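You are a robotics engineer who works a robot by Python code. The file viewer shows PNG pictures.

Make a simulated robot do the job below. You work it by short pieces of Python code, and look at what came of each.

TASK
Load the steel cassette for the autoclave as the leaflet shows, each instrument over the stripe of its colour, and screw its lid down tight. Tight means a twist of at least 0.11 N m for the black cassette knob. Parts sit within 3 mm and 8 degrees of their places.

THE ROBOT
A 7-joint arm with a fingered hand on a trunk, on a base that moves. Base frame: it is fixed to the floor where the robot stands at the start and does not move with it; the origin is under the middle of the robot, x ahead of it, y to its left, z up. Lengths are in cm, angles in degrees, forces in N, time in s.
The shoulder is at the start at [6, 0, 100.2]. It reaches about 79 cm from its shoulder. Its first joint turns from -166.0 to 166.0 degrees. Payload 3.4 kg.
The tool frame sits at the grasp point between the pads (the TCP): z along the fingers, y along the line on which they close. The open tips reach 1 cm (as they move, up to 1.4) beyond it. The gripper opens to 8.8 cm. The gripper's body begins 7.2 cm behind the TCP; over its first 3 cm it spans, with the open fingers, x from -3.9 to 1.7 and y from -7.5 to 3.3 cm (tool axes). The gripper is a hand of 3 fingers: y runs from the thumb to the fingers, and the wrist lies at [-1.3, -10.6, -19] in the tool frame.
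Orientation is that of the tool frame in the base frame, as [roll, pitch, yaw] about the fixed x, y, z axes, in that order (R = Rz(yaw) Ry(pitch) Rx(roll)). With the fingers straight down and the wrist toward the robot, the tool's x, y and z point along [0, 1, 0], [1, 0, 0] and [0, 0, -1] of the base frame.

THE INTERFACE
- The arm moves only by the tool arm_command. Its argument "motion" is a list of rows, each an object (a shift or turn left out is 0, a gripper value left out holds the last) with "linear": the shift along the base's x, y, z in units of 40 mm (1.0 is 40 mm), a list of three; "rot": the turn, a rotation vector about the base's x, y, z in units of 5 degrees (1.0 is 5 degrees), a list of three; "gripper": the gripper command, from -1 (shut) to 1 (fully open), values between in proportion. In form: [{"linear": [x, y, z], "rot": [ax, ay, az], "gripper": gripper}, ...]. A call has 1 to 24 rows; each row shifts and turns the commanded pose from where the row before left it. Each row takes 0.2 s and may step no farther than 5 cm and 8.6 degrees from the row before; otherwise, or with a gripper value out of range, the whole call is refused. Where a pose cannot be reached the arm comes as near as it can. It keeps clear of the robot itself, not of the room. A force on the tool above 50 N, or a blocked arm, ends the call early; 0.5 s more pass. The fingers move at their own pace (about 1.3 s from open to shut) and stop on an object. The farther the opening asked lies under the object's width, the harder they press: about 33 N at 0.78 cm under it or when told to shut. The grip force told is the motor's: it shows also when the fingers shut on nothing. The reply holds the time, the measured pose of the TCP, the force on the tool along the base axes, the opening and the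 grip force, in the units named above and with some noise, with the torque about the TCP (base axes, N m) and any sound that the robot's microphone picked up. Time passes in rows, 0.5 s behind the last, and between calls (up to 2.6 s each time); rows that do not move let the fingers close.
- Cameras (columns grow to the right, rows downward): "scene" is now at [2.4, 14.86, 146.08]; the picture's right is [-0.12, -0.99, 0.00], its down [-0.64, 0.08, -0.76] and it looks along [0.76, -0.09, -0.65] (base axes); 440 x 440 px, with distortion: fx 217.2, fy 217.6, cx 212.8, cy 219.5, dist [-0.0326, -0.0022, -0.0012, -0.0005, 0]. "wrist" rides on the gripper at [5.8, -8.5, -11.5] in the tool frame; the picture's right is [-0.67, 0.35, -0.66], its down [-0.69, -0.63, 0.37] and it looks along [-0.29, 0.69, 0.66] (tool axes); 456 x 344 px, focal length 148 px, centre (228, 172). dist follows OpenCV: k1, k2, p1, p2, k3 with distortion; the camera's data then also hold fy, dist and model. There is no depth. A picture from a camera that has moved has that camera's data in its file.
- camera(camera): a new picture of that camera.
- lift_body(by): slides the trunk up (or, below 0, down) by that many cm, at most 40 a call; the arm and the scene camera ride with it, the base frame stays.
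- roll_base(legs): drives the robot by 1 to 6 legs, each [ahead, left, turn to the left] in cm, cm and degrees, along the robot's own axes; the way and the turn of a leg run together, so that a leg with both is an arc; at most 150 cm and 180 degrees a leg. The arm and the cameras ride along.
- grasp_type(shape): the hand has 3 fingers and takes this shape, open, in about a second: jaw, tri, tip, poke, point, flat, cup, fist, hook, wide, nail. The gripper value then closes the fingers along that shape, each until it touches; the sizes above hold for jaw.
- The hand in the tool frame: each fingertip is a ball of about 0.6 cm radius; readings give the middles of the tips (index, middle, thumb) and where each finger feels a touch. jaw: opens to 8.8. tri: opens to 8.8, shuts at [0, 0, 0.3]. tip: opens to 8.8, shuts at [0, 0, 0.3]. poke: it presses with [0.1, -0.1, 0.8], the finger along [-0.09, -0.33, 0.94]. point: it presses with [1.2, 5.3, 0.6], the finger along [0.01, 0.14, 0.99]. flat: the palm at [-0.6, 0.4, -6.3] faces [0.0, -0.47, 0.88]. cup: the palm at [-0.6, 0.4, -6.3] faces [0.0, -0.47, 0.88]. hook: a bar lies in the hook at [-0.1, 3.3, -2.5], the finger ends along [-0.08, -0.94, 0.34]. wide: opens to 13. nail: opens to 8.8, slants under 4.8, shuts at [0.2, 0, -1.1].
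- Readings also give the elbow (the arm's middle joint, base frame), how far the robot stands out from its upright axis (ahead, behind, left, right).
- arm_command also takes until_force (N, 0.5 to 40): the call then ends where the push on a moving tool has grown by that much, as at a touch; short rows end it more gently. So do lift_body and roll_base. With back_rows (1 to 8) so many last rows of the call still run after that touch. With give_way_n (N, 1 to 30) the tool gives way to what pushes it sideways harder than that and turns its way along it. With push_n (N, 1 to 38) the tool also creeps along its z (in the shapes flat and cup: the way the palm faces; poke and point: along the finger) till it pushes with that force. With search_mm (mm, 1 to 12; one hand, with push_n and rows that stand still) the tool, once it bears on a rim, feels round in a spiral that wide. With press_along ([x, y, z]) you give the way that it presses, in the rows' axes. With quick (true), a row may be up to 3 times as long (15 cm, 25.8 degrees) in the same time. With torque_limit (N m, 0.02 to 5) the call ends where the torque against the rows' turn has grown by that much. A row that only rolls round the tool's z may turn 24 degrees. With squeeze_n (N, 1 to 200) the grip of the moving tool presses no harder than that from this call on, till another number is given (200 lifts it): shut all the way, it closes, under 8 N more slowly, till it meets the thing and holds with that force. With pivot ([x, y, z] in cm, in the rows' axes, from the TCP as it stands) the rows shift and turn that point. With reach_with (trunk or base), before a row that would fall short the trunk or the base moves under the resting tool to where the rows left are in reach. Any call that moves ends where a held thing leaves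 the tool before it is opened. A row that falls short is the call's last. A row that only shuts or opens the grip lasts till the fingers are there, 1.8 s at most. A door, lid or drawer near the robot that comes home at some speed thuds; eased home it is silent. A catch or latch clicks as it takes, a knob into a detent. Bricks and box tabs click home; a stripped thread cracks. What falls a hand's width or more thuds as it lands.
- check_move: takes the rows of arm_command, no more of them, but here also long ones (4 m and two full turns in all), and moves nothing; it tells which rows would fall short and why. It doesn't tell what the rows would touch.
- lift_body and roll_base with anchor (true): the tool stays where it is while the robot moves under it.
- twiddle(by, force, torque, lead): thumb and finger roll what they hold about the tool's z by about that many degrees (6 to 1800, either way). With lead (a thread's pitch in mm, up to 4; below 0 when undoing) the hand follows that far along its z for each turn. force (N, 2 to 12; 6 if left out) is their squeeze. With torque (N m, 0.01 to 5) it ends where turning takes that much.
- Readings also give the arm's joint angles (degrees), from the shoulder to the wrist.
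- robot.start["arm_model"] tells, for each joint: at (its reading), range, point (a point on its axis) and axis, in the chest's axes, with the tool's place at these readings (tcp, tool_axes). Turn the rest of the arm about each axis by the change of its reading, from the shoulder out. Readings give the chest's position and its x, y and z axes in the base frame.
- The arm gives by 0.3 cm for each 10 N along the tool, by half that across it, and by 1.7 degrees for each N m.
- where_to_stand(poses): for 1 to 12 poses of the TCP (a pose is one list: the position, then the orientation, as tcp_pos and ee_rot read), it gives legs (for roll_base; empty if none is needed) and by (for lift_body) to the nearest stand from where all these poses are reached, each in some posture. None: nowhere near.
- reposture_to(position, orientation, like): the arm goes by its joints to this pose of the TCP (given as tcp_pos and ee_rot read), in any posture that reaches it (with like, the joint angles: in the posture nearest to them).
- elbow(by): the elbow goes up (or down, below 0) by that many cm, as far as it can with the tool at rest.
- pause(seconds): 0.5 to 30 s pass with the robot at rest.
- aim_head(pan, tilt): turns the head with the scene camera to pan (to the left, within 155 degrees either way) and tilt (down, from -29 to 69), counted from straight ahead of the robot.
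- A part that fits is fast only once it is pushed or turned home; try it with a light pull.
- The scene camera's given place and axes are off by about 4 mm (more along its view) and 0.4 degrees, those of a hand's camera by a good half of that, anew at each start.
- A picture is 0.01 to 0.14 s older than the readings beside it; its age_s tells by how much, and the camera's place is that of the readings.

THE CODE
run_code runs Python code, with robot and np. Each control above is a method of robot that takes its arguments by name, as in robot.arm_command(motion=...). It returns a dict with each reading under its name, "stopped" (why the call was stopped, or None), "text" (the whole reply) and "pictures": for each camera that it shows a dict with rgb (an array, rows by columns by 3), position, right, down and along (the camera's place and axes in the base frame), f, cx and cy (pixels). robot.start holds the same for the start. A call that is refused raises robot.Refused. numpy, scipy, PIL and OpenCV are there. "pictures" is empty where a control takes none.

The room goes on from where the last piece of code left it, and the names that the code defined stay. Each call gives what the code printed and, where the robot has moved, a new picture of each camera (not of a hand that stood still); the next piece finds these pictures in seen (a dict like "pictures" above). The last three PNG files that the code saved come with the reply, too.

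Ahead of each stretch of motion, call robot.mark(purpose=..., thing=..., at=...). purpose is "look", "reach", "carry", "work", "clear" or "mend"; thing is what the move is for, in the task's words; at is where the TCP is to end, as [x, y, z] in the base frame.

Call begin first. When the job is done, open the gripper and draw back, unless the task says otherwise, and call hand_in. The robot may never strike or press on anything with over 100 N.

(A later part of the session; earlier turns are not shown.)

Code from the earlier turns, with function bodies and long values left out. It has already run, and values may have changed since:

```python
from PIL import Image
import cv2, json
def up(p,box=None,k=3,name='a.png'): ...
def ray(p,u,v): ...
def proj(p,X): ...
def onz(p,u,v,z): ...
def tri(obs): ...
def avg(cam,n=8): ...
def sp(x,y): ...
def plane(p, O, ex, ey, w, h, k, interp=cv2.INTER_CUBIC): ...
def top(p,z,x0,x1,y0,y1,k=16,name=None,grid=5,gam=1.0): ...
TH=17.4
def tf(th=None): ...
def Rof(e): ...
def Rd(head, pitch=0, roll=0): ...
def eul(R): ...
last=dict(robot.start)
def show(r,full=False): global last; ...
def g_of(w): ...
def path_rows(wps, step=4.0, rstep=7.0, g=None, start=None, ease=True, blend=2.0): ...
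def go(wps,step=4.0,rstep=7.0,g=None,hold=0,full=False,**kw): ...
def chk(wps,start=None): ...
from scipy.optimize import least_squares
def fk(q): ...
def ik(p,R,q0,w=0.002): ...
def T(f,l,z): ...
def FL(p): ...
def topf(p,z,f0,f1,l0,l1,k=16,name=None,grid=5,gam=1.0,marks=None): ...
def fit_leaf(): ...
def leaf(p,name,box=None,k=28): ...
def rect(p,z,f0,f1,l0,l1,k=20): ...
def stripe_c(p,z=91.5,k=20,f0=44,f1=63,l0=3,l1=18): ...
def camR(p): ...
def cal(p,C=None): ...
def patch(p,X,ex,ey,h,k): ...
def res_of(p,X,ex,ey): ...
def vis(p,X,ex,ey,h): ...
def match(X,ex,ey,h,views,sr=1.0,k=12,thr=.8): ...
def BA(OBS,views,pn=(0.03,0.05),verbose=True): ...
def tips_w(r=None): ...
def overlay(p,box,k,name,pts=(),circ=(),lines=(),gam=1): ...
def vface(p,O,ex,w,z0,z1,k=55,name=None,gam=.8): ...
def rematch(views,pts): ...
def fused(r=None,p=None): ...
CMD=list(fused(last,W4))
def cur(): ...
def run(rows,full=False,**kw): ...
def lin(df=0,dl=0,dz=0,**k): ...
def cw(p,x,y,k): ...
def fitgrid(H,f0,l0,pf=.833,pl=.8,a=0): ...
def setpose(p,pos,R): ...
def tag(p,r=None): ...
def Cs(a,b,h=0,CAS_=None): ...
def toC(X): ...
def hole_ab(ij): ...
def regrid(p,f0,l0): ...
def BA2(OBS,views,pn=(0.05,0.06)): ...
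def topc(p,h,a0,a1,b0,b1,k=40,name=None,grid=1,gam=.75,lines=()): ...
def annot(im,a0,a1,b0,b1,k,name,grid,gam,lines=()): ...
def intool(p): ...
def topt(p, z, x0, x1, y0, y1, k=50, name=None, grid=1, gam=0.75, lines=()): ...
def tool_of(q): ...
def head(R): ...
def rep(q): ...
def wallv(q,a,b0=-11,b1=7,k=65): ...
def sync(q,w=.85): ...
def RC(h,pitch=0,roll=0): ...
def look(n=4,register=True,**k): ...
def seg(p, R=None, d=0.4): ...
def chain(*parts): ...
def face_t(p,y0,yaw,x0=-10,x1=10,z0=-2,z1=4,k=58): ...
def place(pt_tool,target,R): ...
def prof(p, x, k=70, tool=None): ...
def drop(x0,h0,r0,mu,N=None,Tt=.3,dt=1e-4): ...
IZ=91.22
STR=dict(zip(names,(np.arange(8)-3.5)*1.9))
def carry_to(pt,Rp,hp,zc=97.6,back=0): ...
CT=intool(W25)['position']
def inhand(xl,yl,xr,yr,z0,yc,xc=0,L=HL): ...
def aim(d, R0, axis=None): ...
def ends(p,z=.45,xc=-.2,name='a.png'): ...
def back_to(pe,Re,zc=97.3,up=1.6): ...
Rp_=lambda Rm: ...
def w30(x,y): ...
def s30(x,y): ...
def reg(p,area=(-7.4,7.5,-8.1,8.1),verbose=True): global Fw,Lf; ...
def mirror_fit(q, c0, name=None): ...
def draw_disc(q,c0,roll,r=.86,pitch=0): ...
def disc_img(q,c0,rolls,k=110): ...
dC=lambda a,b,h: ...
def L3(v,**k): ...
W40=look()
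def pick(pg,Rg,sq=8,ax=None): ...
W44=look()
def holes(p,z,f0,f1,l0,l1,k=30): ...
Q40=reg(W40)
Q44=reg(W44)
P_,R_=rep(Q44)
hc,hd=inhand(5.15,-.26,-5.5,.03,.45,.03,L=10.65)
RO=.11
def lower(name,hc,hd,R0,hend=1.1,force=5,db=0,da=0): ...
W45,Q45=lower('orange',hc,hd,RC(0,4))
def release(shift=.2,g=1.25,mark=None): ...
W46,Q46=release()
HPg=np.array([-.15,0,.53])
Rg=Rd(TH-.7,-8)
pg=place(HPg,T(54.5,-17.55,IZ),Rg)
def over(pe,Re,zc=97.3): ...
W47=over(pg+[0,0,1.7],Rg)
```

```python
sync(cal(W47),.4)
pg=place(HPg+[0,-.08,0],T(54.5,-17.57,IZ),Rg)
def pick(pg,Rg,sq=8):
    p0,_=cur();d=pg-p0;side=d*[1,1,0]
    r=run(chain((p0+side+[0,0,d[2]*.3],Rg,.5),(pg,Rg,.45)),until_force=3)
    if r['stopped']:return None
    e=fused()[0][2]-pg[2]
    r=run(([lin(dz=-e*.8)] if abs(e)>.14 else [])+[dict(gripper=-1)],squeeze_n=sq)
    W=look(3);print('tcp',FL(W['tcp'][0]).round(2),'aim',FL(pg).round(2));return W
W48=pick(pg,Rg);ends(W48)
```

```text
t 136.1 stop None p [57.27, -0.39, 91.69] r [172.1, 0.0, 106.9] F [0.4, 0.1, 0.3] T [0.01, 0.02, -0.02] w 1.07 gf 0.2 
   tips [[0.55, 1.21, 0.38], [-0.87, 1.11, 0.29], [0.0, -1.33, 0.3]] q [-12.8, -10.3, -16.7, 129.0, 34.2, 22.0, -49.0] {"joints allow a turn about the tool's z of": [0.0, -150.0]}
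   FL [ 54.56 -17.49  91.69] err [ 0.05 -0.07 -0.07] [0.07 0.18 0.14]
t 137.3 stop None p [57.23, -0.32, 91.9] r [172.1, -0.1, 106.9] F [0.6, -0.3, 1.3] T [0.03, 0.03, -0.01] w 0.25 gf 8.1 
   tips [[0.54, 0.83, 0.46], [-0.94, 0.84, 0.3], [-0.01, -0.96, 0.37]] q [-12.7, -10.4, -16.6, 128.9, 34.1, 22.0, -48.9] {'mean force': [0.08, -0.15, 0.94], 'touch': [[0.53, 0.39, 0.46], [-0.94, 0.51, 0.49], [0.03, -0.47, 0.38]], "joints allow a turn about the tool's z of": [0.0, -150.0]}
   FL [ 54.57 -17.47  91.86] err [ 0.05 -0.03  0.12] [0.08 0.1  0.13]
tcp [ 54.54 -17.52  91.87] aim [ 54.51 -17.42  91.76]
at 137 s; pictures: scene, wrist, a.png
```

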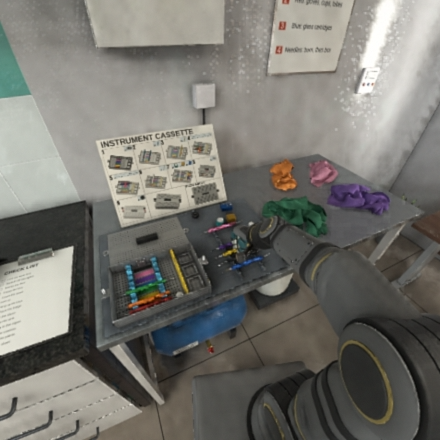

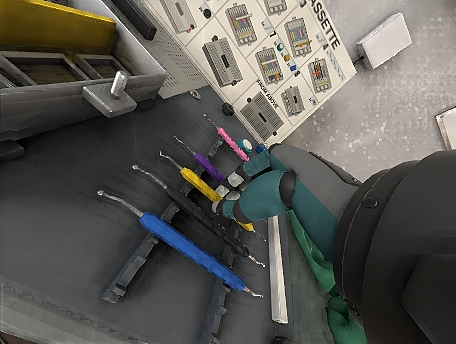

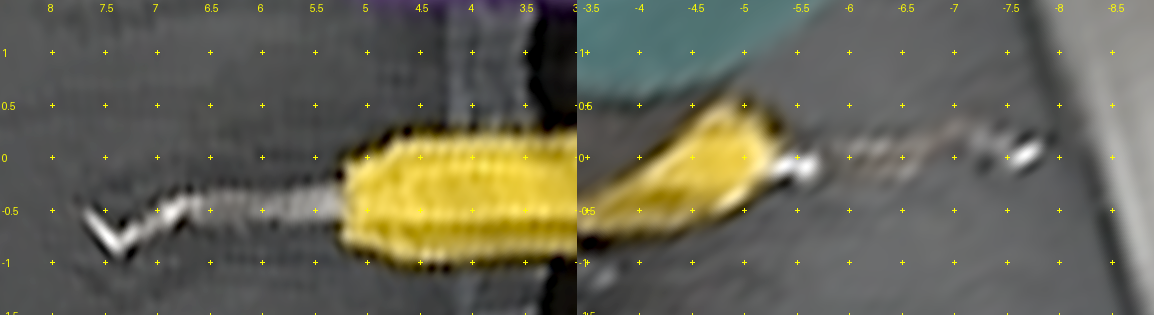

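```python
def bring(name,hp,Rp,h=3.6,da=0,zc=97.4):
    a=STR[name]+RO
    robot.mark(purpose='carry',thing=name+' instrument',at=list(place(hp,Cs(a,0,1.5),Rp).round(1)))
    rows=carry_to(Cs(a+da,0,h),Rp,hp,zc=zc);t=robot.check_move(motion=rows)['text'];print(t.split('\n')[0],len(rows))
    if not t.startswith('every'):return None,None
    r=run(rows);print(last['elbow'])
    W=look();Q=reg(W);rep(Q);return W,Q
W49,Q49=bring('yellow',np.array([-.1,-.03,.62]),RC(-1.5,-7))
Image.fromarray(np.vstack([ends(W48),ends(W49)])).save('a.png');topc(Q49,1.45,-8,3,-10,10,56,'b.png')
```

```text
every row is in reach 13
t 140.7 stop None p [44.86, 25.61, 94.27] r [173.1, 0.2, 105.6] F [0.2, -0.2, -0.7] T [0.04, -0.01, 0.0] w 0.25 gf 8.1 
   tips [[0.5, 0.72, 0.36], [-0.94, 0.84, 0.3], [-0.12, -0.68, 0.26]] q [15.4, -26.0, 60.7, 124.2, -2.0, 31.2, 36.3] {'touch': [[0.45, 0.38, 0.49], [-0.95, 0.47, 0.41], [-0.05, -0.37, 0.44]], "joints allow a turn about the tool's z of": [0.0, -210.0]}
   FL [50.57 10.95 94.3 ] err [-0.01  0.06  0.03] [-0.17  0.11  0.09]
[8.95, 2.5, 119.36]
reg n 59 shift C [-0.07 -0.1  -0.03] rot [-0.08  0.05  0.04] res 0.04
tool in C [-2.84  0.07  4.27] head -1.48 tilt [ 6.84 -0.35] | cmd [-2.78  0.12  4.23] -1.5
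at 141 s; pictures: scene, wrist, a.png, b.png
```

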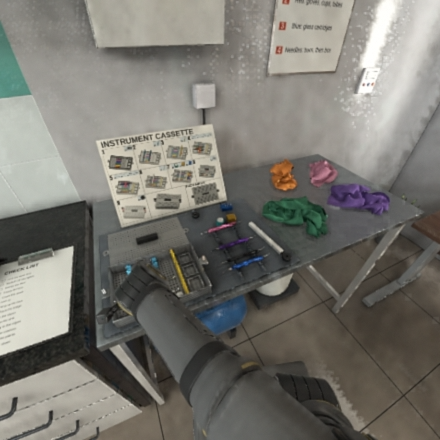

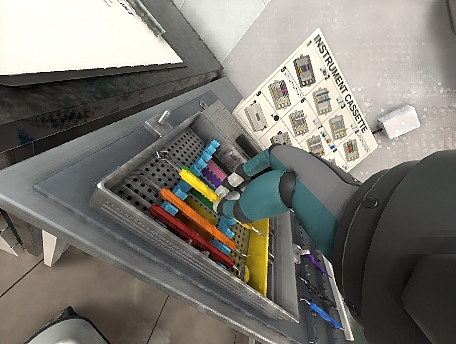

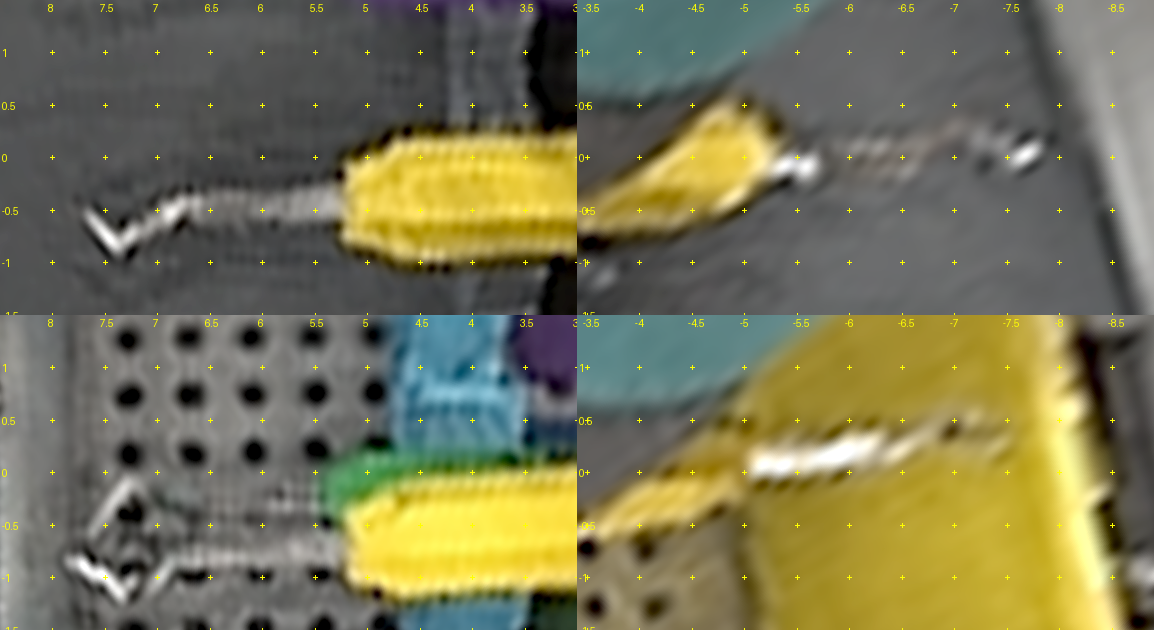

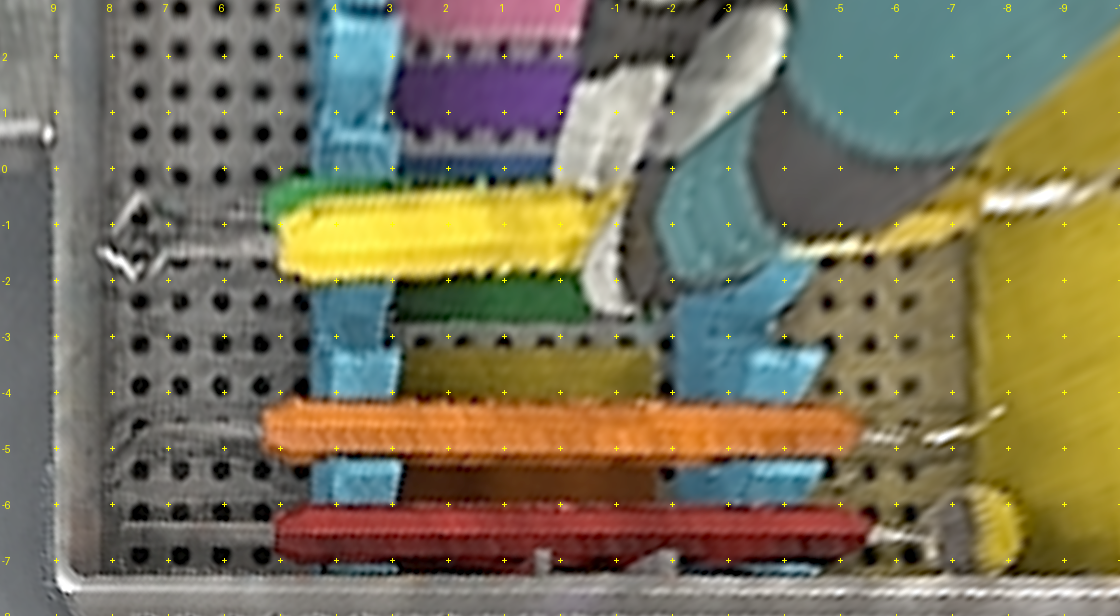

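```python
def inhand(xl,yl,xr,yr,z0,yc,xc=0,L=10.62,zp=None):
    zp=z0 if zp is None else zp
    dl=np.array([xl,yl,z0])-CT;dr=np.array([xr,yr,z0])-CT
    def pts(s):return CT+s[0]*dl,CT+s[1]*dr
    def f(s):
        A,B=pts(s);t=(xc-B[0])/(A[0]-B[0]);M=B+t*(A-B);return [(np.linalg.norm(A-B)-L)/.05,(M[1]-yc)/.05,(M[2]-zp)/.12]
    A,B=pts(least_squares(f,[1,1]).x);d=(A-B)/np.linalg.norm(A-B)
    print('centre',((A+B)/2).round(2),'yaw',np.degrees(np.arcsin(d[1])).round(1),'dip of +x end',np.degrees(np.arcsin(d[2])).round(1));return (A+B)/2,d
hc,hd=inhand(5.2,-.68,-5.05,.05,.45,.0,zp=.8)
sync(Q49,.6)
W50,Q50=lower('yellow',hc,hd,RC(0,-7),hend=1.15)
Image.fromarray(np.vstack([ends(W49),ends(W50)])).save('a.png');topc(Q50,1.47,-8,3,-10,10,56,'b.png');up(W50,(150,130,300,280),7,'c.png')
```

```text
centre [-0.13 -0.01  0.88] yaw -3.9 dip of +x end 0.2
t 143.3 stop None p [44.78, 25.52, 92.43] r [172.7, -0.6, 103.1] F [0.2, -0.4, 3.8] T [-0.02, 0.02, 0.06] w 0.35 gf 8.0 
   tips [[0.5, 0.72, 0.36], [-0.91, 0.81, 0.27], [-0.06, -0.81, 0.22]] q [19.9, -27.2, 66.3, 126.5, -2.3, 28.1, 41.2] {'touch': [[0.57, 0.36, 0.54], [-0.99, 0.52, 0.33], [0.03, -0.42, 0.41]], "joints allow a turn about the tool's z of": [0.0, -30.0]}
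   FL [50.51 10.93 92.36] err [-0.02  0.02  0.28] [-0.14 -0.29 -0.06]
reg n 60 shift C [-0.06 -0.05 -0.05] rot [-0.03  0.03  0.01] res 0.05
tool in C [-2.86  0.12  2.25] head -4.03 tilt [7.29 0.1 ] | cmd [-2.83  0.13  2.09] -3.93
[array([-2.76,  3.59,  1.37]), array([-2.77, -0.01,  1.38]), array([-2.78, -3.61,  1.39])]
at 144 s; pictures: scene, wrist, a.png, b.png, c.png
```

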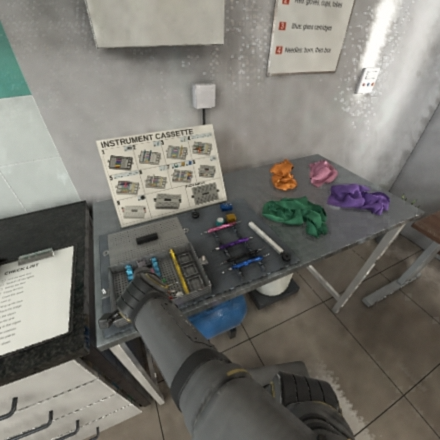

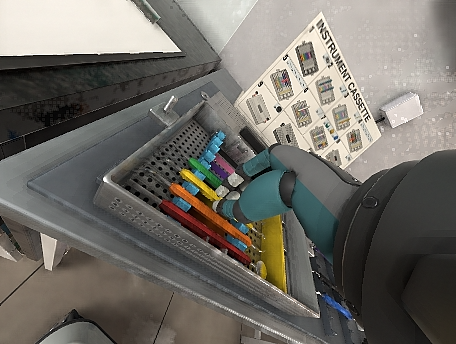

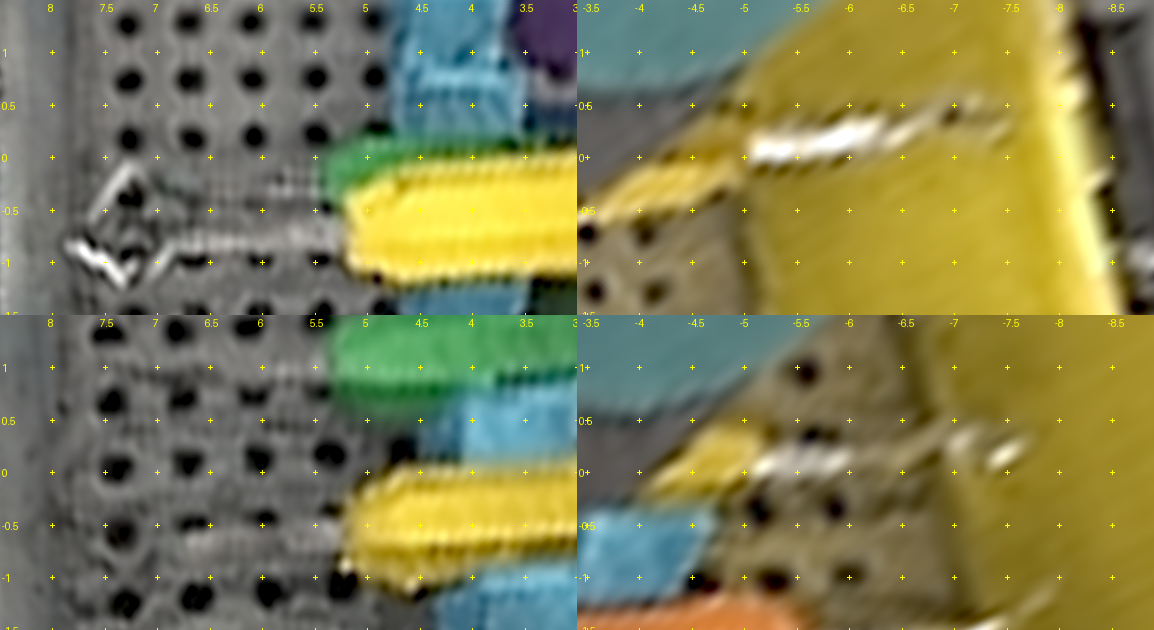

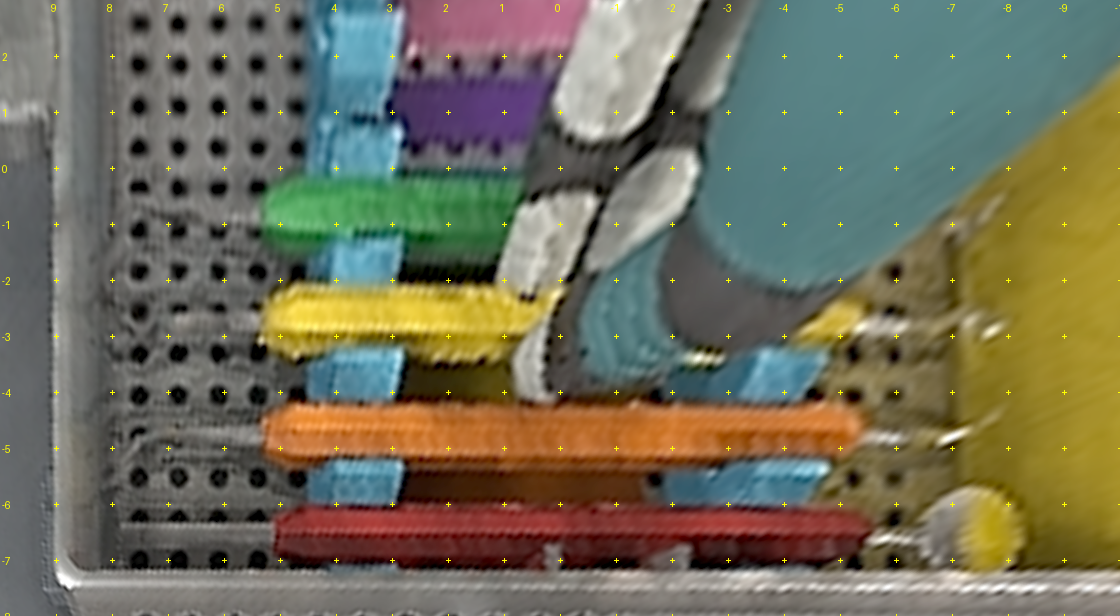

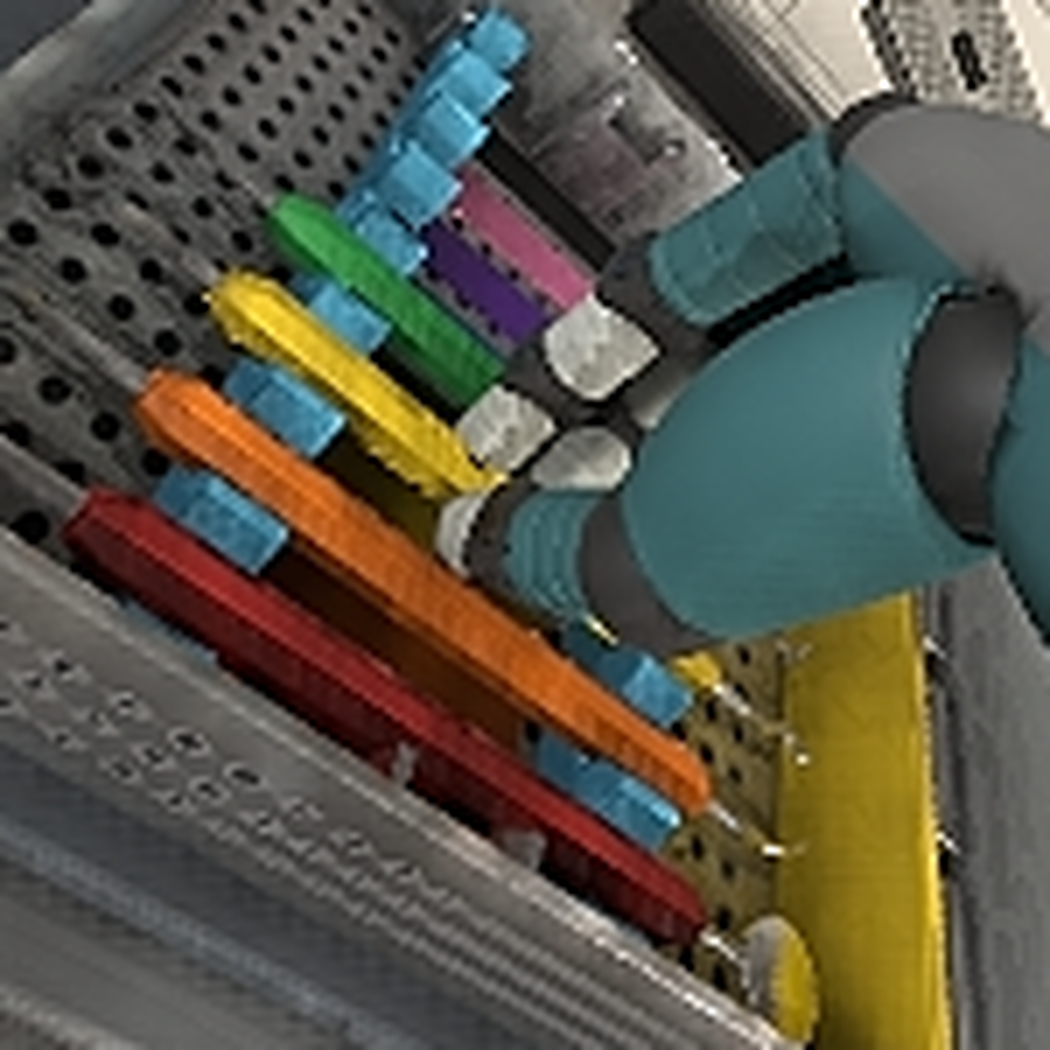

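```python
robot.mark(purpose='clear',thing='yellow instrument',at=list((CMD[0]+[0,0,6]).round(1)))
CMD[0]=CMD[0]+[0,0,.1]
r=run([L3(dC(0,0,.35),gripper=g_of(.85)),L3(dC(0,0,.3)),L3(dC(0,0,.6))])
W51=look(3);Q51=reg(W51);topc(Q51,1.47,-8,3,-10,10,56,'a.png')
r=show(robot.lift_body(by=5));CMD[0]=CMD[0]+[0,0,5];print(FL(fused()[0]),FL(CMD[0]),last['chest position'])
W52=look(3);Q52=reg(W52);rep(Q52);sync(Q52,.9)
HPg=np.array([-.15,-.05,.5]);Rg=Rd(TH-.5,-8);pg=place(HPg,T(48.93,-17.55,IZ),Rg)
robot.mark(purpose='reach',thing='blue instrument',at=list(pg.round(1)))
rows=path_rows([(T(49.6,-4,98),Rd(TH-2,-8)),(T(49,-14,96.8),Rg),(T(48.9,-17,94.6),Rg),(pg+[0,0,1.7],Rg)],step=3.4,g=g_of(1.3))
t=robot.check_move(motion=rows+[lin(dz=-1.7)])['text'];print(t)
if t.startswith('every'):
    r=run(rows);W53=look()
    topf(cal(W53),IZ,43,59,-28,-7,52,'b.png',grid=1,gam=.8,marks=[FL(t) for t in tips_w()]);print(FL(pg),FL(W53['tcp'][0]),[FL(t).round(2) for t in tips_w()])
```

```text
t 145.9 stop None p [44.77, 25.63, 93.35] r [172.8, -0.5, 102.9] F [0.2, -0.8, 0.3] T [0.02, -0.01, 0.01] w 0.81 gf 0.0 
   tips [[0.44, 1.03, 0.35], [-1.05, 0.96, 0.28], [-0.15, -1.22, 0.26]] q [18.2, -27.3, 64.2, 125.2, -2.0, 30.2, 40.2] {"joints allow a turn about the tool's z of": [0.0, -210.0]}
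   FL [50.48 11.03 93.35] err [-0.04  0.11 -0.15] [-0.22 -0.19 -0.14]
reg n 63 shift C [-0.04 -0.04 -0.06] rot [0.04 0.04 0.08] res 0.05
t 147.0 stop None p [44.75, 25.63, 98.27] r [172.8, -0.5, 103.0] F [-0.2, -1.1, 0.3] T [0.03, 0.02, 0.01] w 0.82 gf 0.0 
   tips [[0.44, 1.03, 0.35], [-1.05, 0.96, 0.28], [-0.02, -1.11, 0.27]] q [18.5, -27.4, 64.4, 125.4, -1.6, 29.9, 39.9] 
[50.43257993 10.99623993 98.3205279 ] [50.51403625 10.94621042 98.46383219] [11.4, -2.88, 100.11]
reg n 62 shift C [-0.04 -0.07 -0.1 ] rot [-0.07  0.04  0.07] res 0.05
tool in C [-2.92  0.13  8.21] head -4.06 tilt [7.2  0.05] | cmd [-2.84  0.16  8.41] -3.93
every row is in reach
fingertips at the last pose, as now bent (base frame): [[52.7, -1.1, 91.6], [53.1, -2.5, 91.7], [50.7, -2.2, 91.4]]
t 149.6 stop None p [51.92, -2.03, 93.61] r [172.4, -0.1, 107.1] F [-0.4, 0.6, 0.5] T [0.01, 0.02, -0.02] w 1.16 gf 0.1 
   tips [[0.47, 1.26, 0.42], [-1.04, 1.19, 0.19], [-0.08, -1.35, 0.3]] q [-31.4, -23.1, -37.6, 142.7, 16.7, 15.4, -40.7] {"joints allow a turn about the tool's z of": [40.0, -200.0]}
   FL [ 48.94 -17.46  93.65] err [ 0.03 -0.06  0.23] [0.11 0.33 0.2 ]
[ 48.9112366  -17.39983054  91.72209269] [ 48.91639579 -17.49473384  93.59679604] [array([ 50.24, -17.  ,  93.36]), array([ 50.14, -18.51,  93.58]), array([ 47.64, -17.54,  93.13])]
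at 150 s; pictures: scene, wrist, a.png, b.png
```

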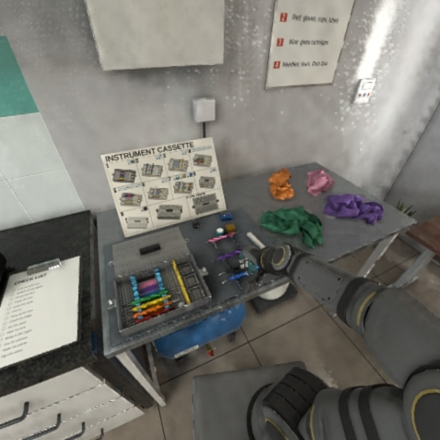

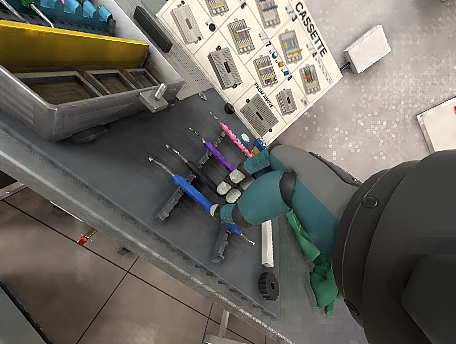

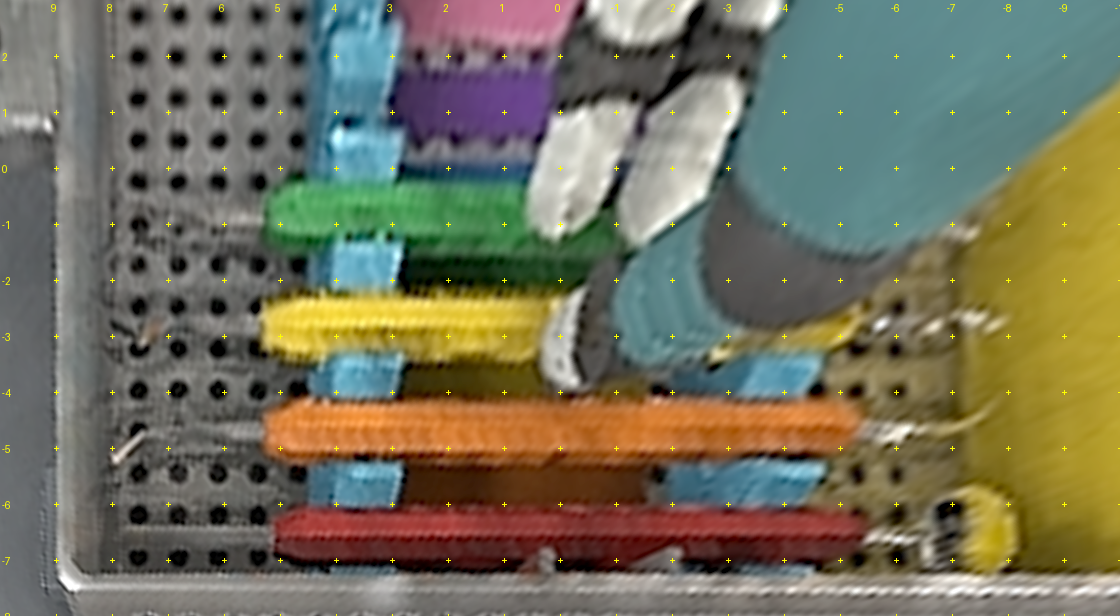

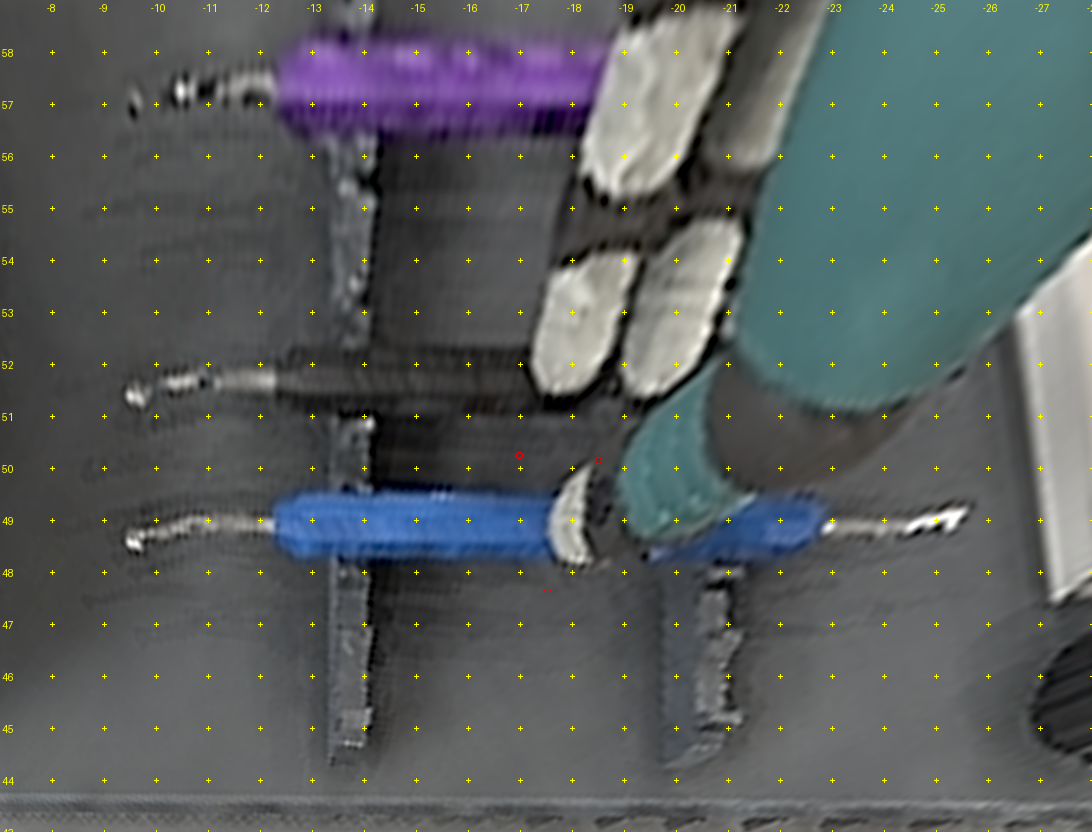

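```python
sync(cal(W53),.7)
def pick(pg,Rg,sq=8,along=False):
    p0,_=cur();d=pg-p0;side=d*[1,1,0]
    first=pg-Rg.apply([0,0,1.2]) if along else p0+side+[0,0,d[2]*.3]
    r=run(chain((first,Rg,.5),(pg,Rg,.45)),until_force=3)
    if r['stopped']:return None
    W=look(1);e=Rg.inv().apply(W['tcp'][0]-pg);print('depth err',e.round(2))
    r=run(([L3(-Rg.apply([0,0,e[2]*.75]))] if abs(e[2])>.13 else [])+[dict(gripper=-1)],squeeze_n=sq)
    W=look(3);print('tcp',FL(W['tcp'][0]).round(2),'aim',FL(pg).round(2));return W
pg=place(HPg,T(48.9,-17.55,IZ),Rg)
W54=pick(pg,Rg);ends(W54)
```

```text
t 151.2 stop None p [51.72, -1.9, 91.74] r [172.4, 0.0, 107.1] F [0.5, 0.5, -0.2] T [0.0, -0.01, 0.01] w 1.16 gf 0.0 
   tips [[0.47, 1.26, 0.42], [-1.04, 1.19, 0.19], [-0.08, -1.35, 0.3]] q [-37.4, -22.0, -43.7, 144.8, 19.0, 11.1, -44.2] {"joints allow a turn about the tool's z of": [10.0, -210.0]}
   FL [ 48.82 -17.26  91.74] err [-0.06  0.14  0.02] [0.04 0.38 0.2 ]
depth err [ 0.11 -0.09  0.01]
t 152.3 stop None p [51.75, -1.88, 91.73] r [172.4, 0.0, 107.1] F [0.3, -0.7, 0.0] T [0.03, -0.01, -0.01] w 0.49 gf 8.5 
   tips [[0.55, 0.74, 0.23], [-0.97, 0.86, 0.32], [0.01, -0.88, 0.14]] q [-37.5, -22.0, -43.8, 144.7, 19.0, 11.1, -44.2] {'mean force': [0.3, 0.03, -0.07], 'touch': [[0.49, 0.41, 0.25], [-0.93, 0.51, 0.29], [0.01, -0.55, 0.29]], "joints allow a turn about the tool's z of": [10.0, -210.0]}
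   FL [ 48.86 -17.27  91.76] err [-0.01  0.1   0.03] [0.04 0.35 0.19]
tcp [ 48.83 -17.29  91.7 ] aim [ 48.88 -17.4   91.72]
at 152 s; pictures: scene, wrist, a.png
```

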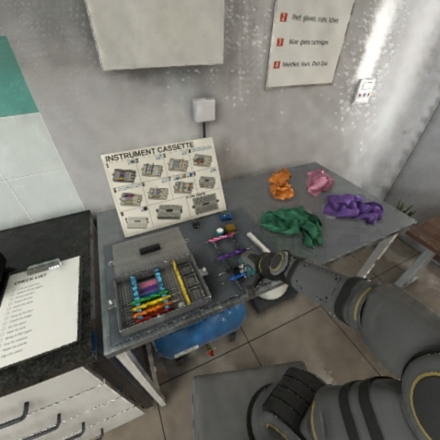

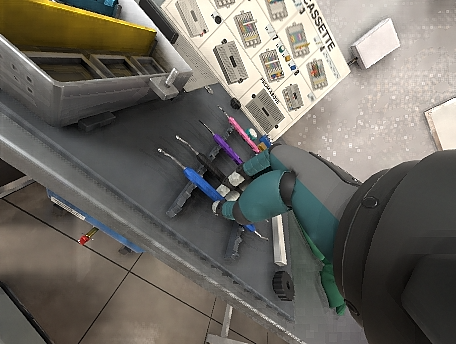

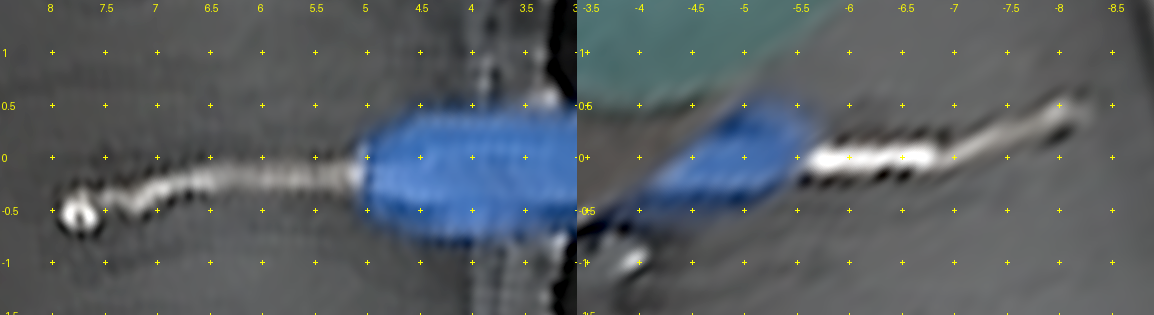

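```python
W55,Q55=bring('blue',np.array([-.27,-.03,.5]),RC(-1,4))
if W55 is not None:
    ends(W55);topc(Q55,1.5,-4,9,-10,10,40,'b.png');up(W55,None,2.2,'c.png')
```

```text
every row is in reach 13
t 156.0 stop None p [48.65, 27.17, 94.04] r [-176.2, -0.1, 106.1] F [-0.2, 0.1, -0.1] T [0.01, 0.01, 0.05] w 0.48 gf 7.9 
   tips [[0.4, 0.83, 0.33], [-0.97, 0.86, 0.32], [0.0, -0.91, 0.33]] q [-8.9, 6.7, 42.0, 114.0, -37.3, 38.0, 58.7] {'touch': [[0.45, 0.43, 0.35], [-0.9, 0.33, 0.21], [-0.01, -0.51, 0.28]], "joints allow a turn about the tool's z of": [110.0, -20.0]}
   FL [54.6  11.21 93.98] err [ 0.11  0.19 -0.17] [ 0.11 -0.18  0.18]
[22.37, 0.44, 125.98]
reg n 60 shift C [-0.01 -0.11 -0.02] rot [-0.1  -0.03  0.05] res 0.07
tool in C [1.23 0.35 3.85] head -0.93 tilt [-3.89  0.18] | cmd [1.16 0.32 4.05] -1.0
at 156 s; pictures: scene, wrist, a.png, b.png, c.png
```

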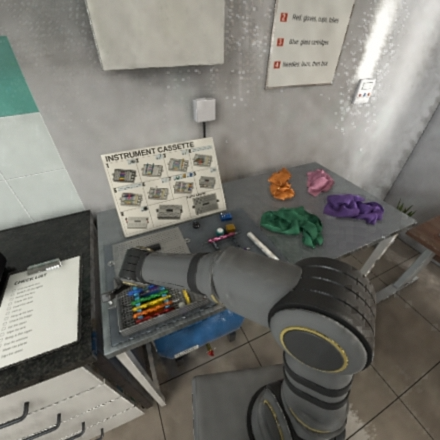

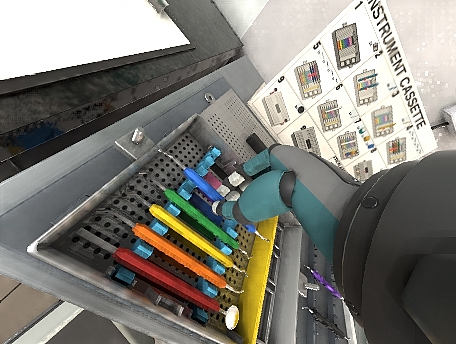

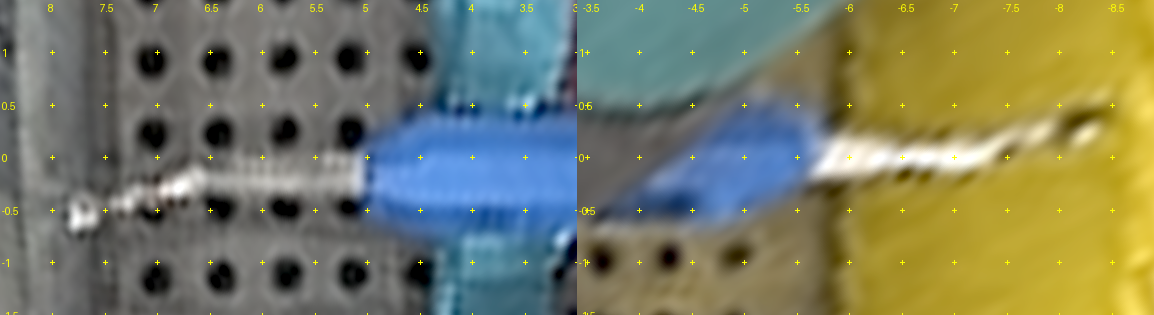

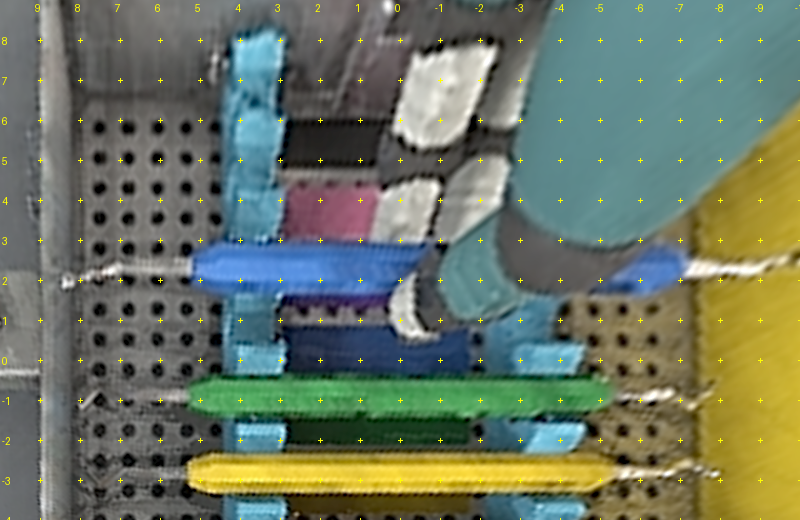

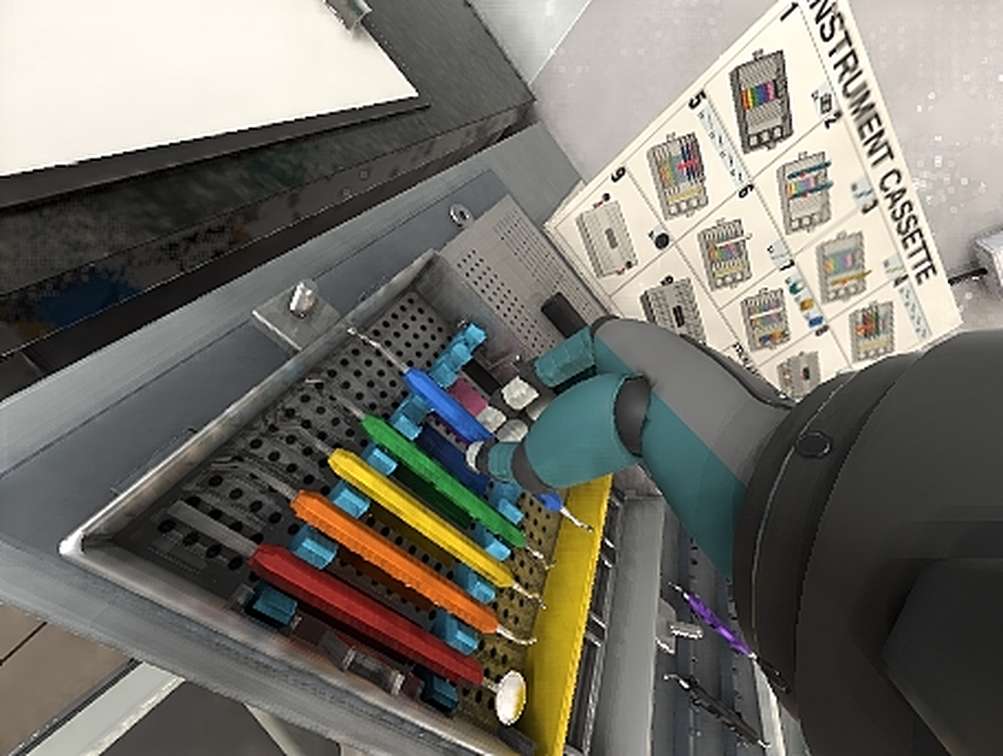

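```python
hc,hd=inhand(5.03,-.18,-5.68,.02,.45,-.05,zp=.47)
sync(Q55,.5)
W56,Q56=lower('blue',hc,hd,RC(0,4))
topc(Q56,1.5,-4,9,-10,10,45,'b.png',lines=[[(STR['blue']+RO,-9),(STR['blue']+RO,9)]]);up(W56,(100,100,320,300),4,'c.png')
```

```text
centre [-0.29 -0.05  0.49] yaw -0.2 dip of +x end 1.2
t 159.4 stop stopped in row 12: the force on the tool changed by as much as was asked; the commanded pose now lies on the row's line, as far along as the tool got p [48.66, 26.96, 91.91] r [-176.2, -0.9, 106.7] F [0.9, 0.5, 2.2] T [0.0, 0.02, -0.01] w 0.5 gf 8.0 
   tips [[0.4, 0.83, 0.33], [-0.97, 0.86, 0.32], [0.08, -0.89, 0.16]] q [-9.5, 8.1, 40.9, 116.6, -40.4, 34.2, 61.7] {'touch': [[0.37, 0.43, 0.34], [-0.9, 0.36, 0.35], [0.05, -0.67, 0.32]], "joints allow a turn about the tool's z of": [120.0, -10.0], 'stopped in row 12': "the force on the tool changed by as much as was asked; the commanded pose now lies on the row's line, as far along as the tool got"}
   FL [54.5  11.05 91.93] err [-0.01  0.02  0.29] [-0.29 -0.15  0.03]
reg n 58 shift C [-0.06 -0.01 -0.01] rot [-0.01  0.01  0.16] res 0.06
tool in C [1.14 0.24 1.89] head -0.28 tilt [-3.78  1.07] | cmd [1.14 0.3  1.87] -0.17
[array([1.06, 3.56, 1.4 ]), array([ 1.06, -0.04,  1.41]), array([ 1.05, -3.64,  1.42])]
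at 161 s; pictures: scene, wrist, b.png, c.png
```

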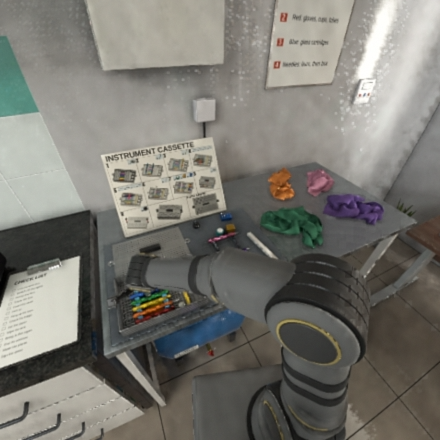

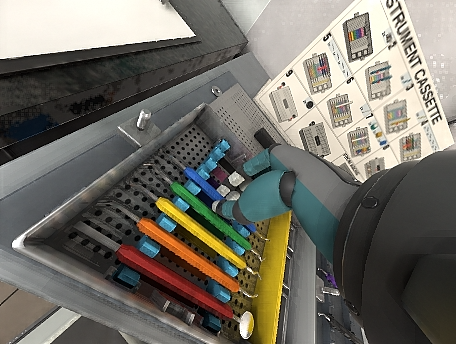

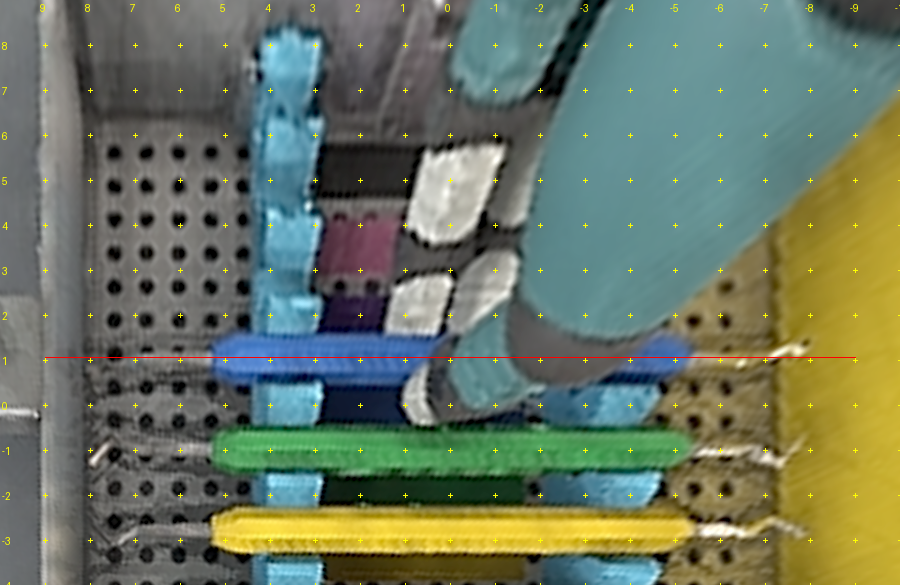

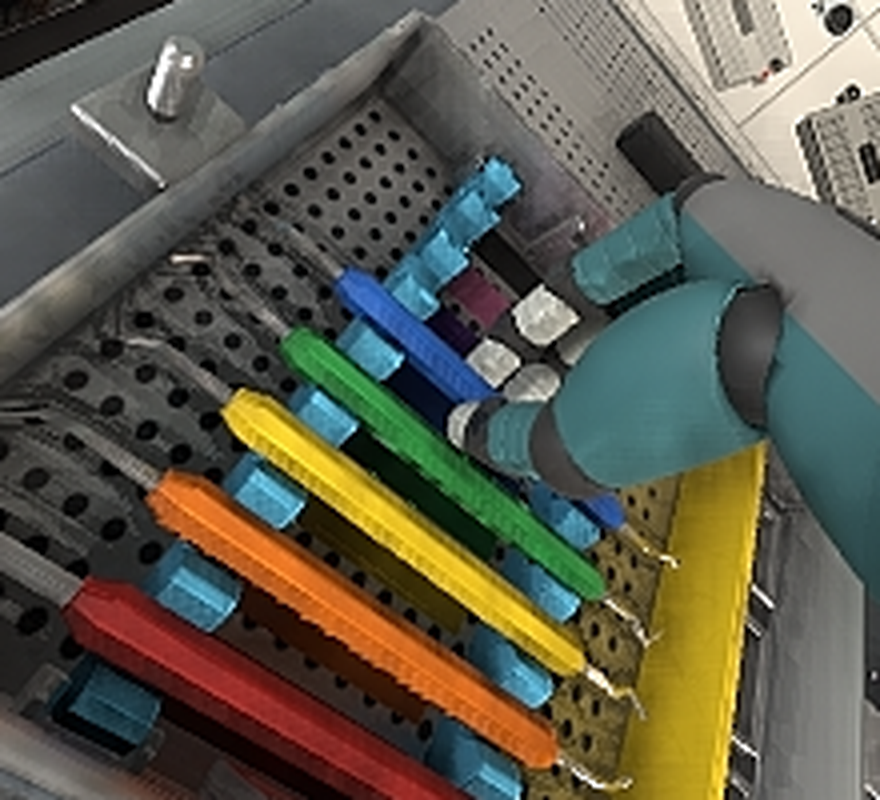

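```python
robot.mark(purpose='clear',thing='blue instrument',at=list((cur()[0]+[0,0,2]).round(1)))
W57,Q57=release()
topc(Q57,1.5,-8,9,-10,10,40,'b.png',lines=[[(STR['blue']+RO,-9),(STR['blue']+RO,9)]])
am=robot.start['arm_model'];print(am)
p0,R0=cur()
pg=T(51.7,-17.57,93.5)
for sgn in (1,-1):
    wps=[]
    for t in np.linspace(0,1,9)[1:]:
        z=97.5 if t<1 else 93.5
        p=p0+(pg-p0)*t;p[2]=z
        wps.append((p,Rd(TH+sgn*180*t,4+23*t)))
    print(sgn);chk(wps)
```

```text
t 162.3 stop None p [48.71, 26.86, 94.07] r [-176.0, -1.0, 106.6] F [-0.2, 0.2, 1.0] T [0.07, 0.02, 0.0] w 1.07 gf 0.0 
   tips [[0.45, 1.25, 0.37], [-0.88, 1.23, 0.24], [-0.01, -1.28, 0.32]] q [-8.2, 6.0, 41.7, 114.5, -35.2, 36.6, 56.6] {"joints allow a turn about the tool's z of": [110.0, -10.0]}
   FL [54.6  10.98 94.04] err [-0.11 -0.07  0.06] [-0.2  -0.06 -0.1 ]
reg n 62 shift C [-0.    0.07 -0.02] rot [-0.07 -0.06  0.04] res 0.06
{'at': [26.39, -20.17, -3.68, 87.46, 16.62, 80.12, -28.27], 'range': [[-164.0, 164.0], [-84.0, 118.0], [-147.0, 147.0], [2.0, 147.0], [-164.0, 164.0], [-115.0, 115.0], [-172.0, 172.0]], 'point': [[6.06, -0.04, -15.32], [6.07, -0.04, 0.03], [3.67, 1.15, 7.37], [0.83, 2.31, 25.66], [7.57, -1.73, 32.64], [24.39, -11.59, 40.76], [28.6, -11.59, 35.17]], 'axis': [[-0.0007, 0.0004, -1.0], [0.4445, 0.8958, 0.0001], [-0.3082, 0.1528, 0.939], [0.4976, 0.8671, 0.0222], [0.7963, -0.4668, 0.3846], [0.3785, 0.8806, 0.2851], [0.6014, 0.0002, -0.7989]], 'slides': [False, False, False, False, False, False, False], 'tcp': [34.97, -10.32, 21.78], 'tool_axes': [[0.0002, 1.0, 0.0004], [1.0, -0.0002, -0.0005], [-0.0005, 0.0004, -1.0]]}
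1
every row is in reach
fingertips at the last pose, as now bent (base frame): [[53.9, -2.0, 92.6], [53.4, -0.6, 92.7], [55.8, -0.8, 93.8]]
-1
every row is in reach
fingertips at the last pose, as now bent (base frame): [[53.9, -2.0, 92.6], [53.4, -0.6, 92.7], [55.8, -0.8, 93.8]]
at 162 s; pictures: scene, wrist, b.png
```

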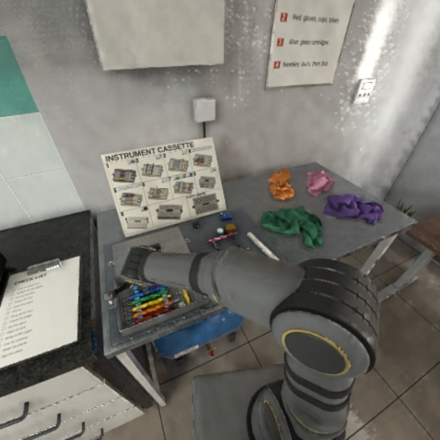

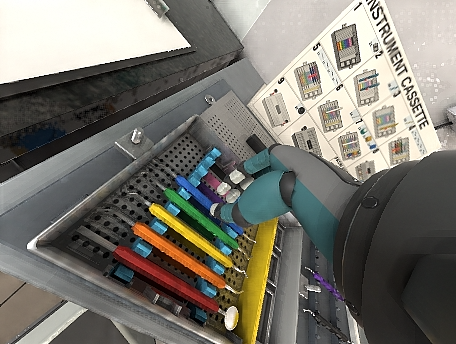

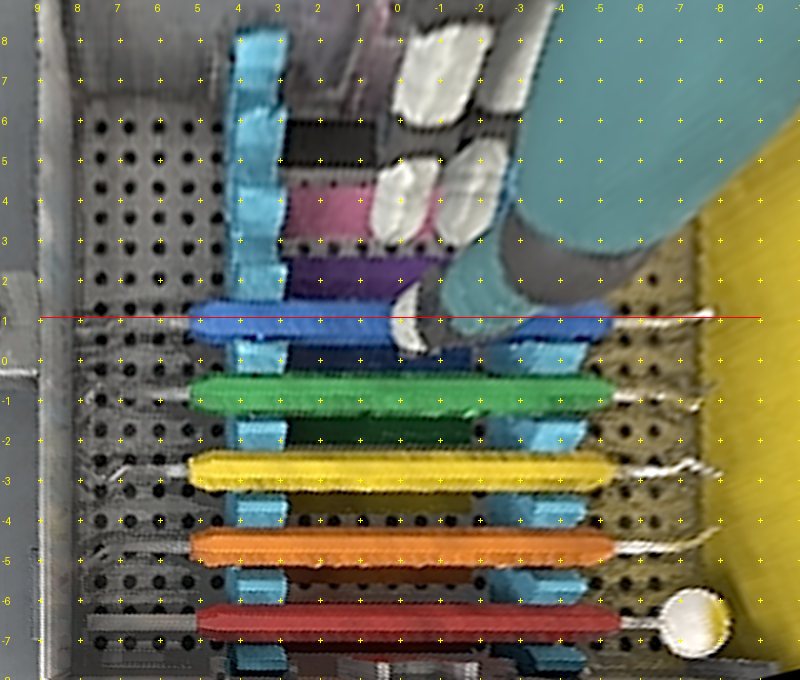

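```python
p0,R0=cur()
def seq(sgn):
    wps=[];pg=T(51.7,-17.57,95)
    for t in np.linspace(0,1,5)[1:]:
        p=p0+(pg-p0)*t;p[2]=97.5
        wps.append((p,Rd(TH+sgn*180*t,4+23*t)))
    wps.append((T(51.7,-17.57,91.6),Rd(TH+180,27)))
    wps.append((T(51.7,-17.57,97.6),Rd(TH+180,27)))
    wps.append((T(56,-3,97.6),Rd(TH+180,30)))
    wps.append((Cs(6.7,0,7),RC(180,33)))
    wps.append((Cs(6.7,0,1.8),RC(180,33)))
    wps.append((Cs(6.7,0,7),RC(180,33)))
    wps.append((T(65.7,-16.5,97.6),Rd(TH+180,18)))
    wps.append((T(65.7,-16.5,91.6),Rd(TH+180,18)))
    wps.append((T(65.7,-16.5,97.6),Rd(TH+180,18)))
    wps.append((Cs(4.8,1,7),RC(180,10)))
    wps.append((Cs(4.8,1,1.8),RC(180,10)))
    return wps
for s in(1,-1):print(s);chk(seq(s))
```

```text
1
would fall short: row 11, 12, 13, 14 (row 11: joint 6, 7 at its end (1 is at the shoulder); short by 2.9 cm and 2.0 degrees; another posture of the arm reaches the last pose; with reach_with the robot looks for a place from which the rows are in reach)
fingertips at the last pose, as now bent (base frame): [[51.1, 27.9, 91.3], [50.7, 29.2, 91.4], [53.3, 29.1, 91.8]]
-1
would fall short: row 11, 13, 14, 15 (row 11: joint 6 at its end (1 is at the shoulder); short by 1.8 cm and 1.0 degrees; another posture of the arm reaches the last pose; with reach_with the robot looks for a place from which the rows are in reach)
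fingertips at the last pose, as now bent (base frame): [[51.1, 27.9, 91.3], [50.7, 29.2, 91.4], [53.3, 29.1, 91.8]]
at 162 s; pictures: scene, wrist
```

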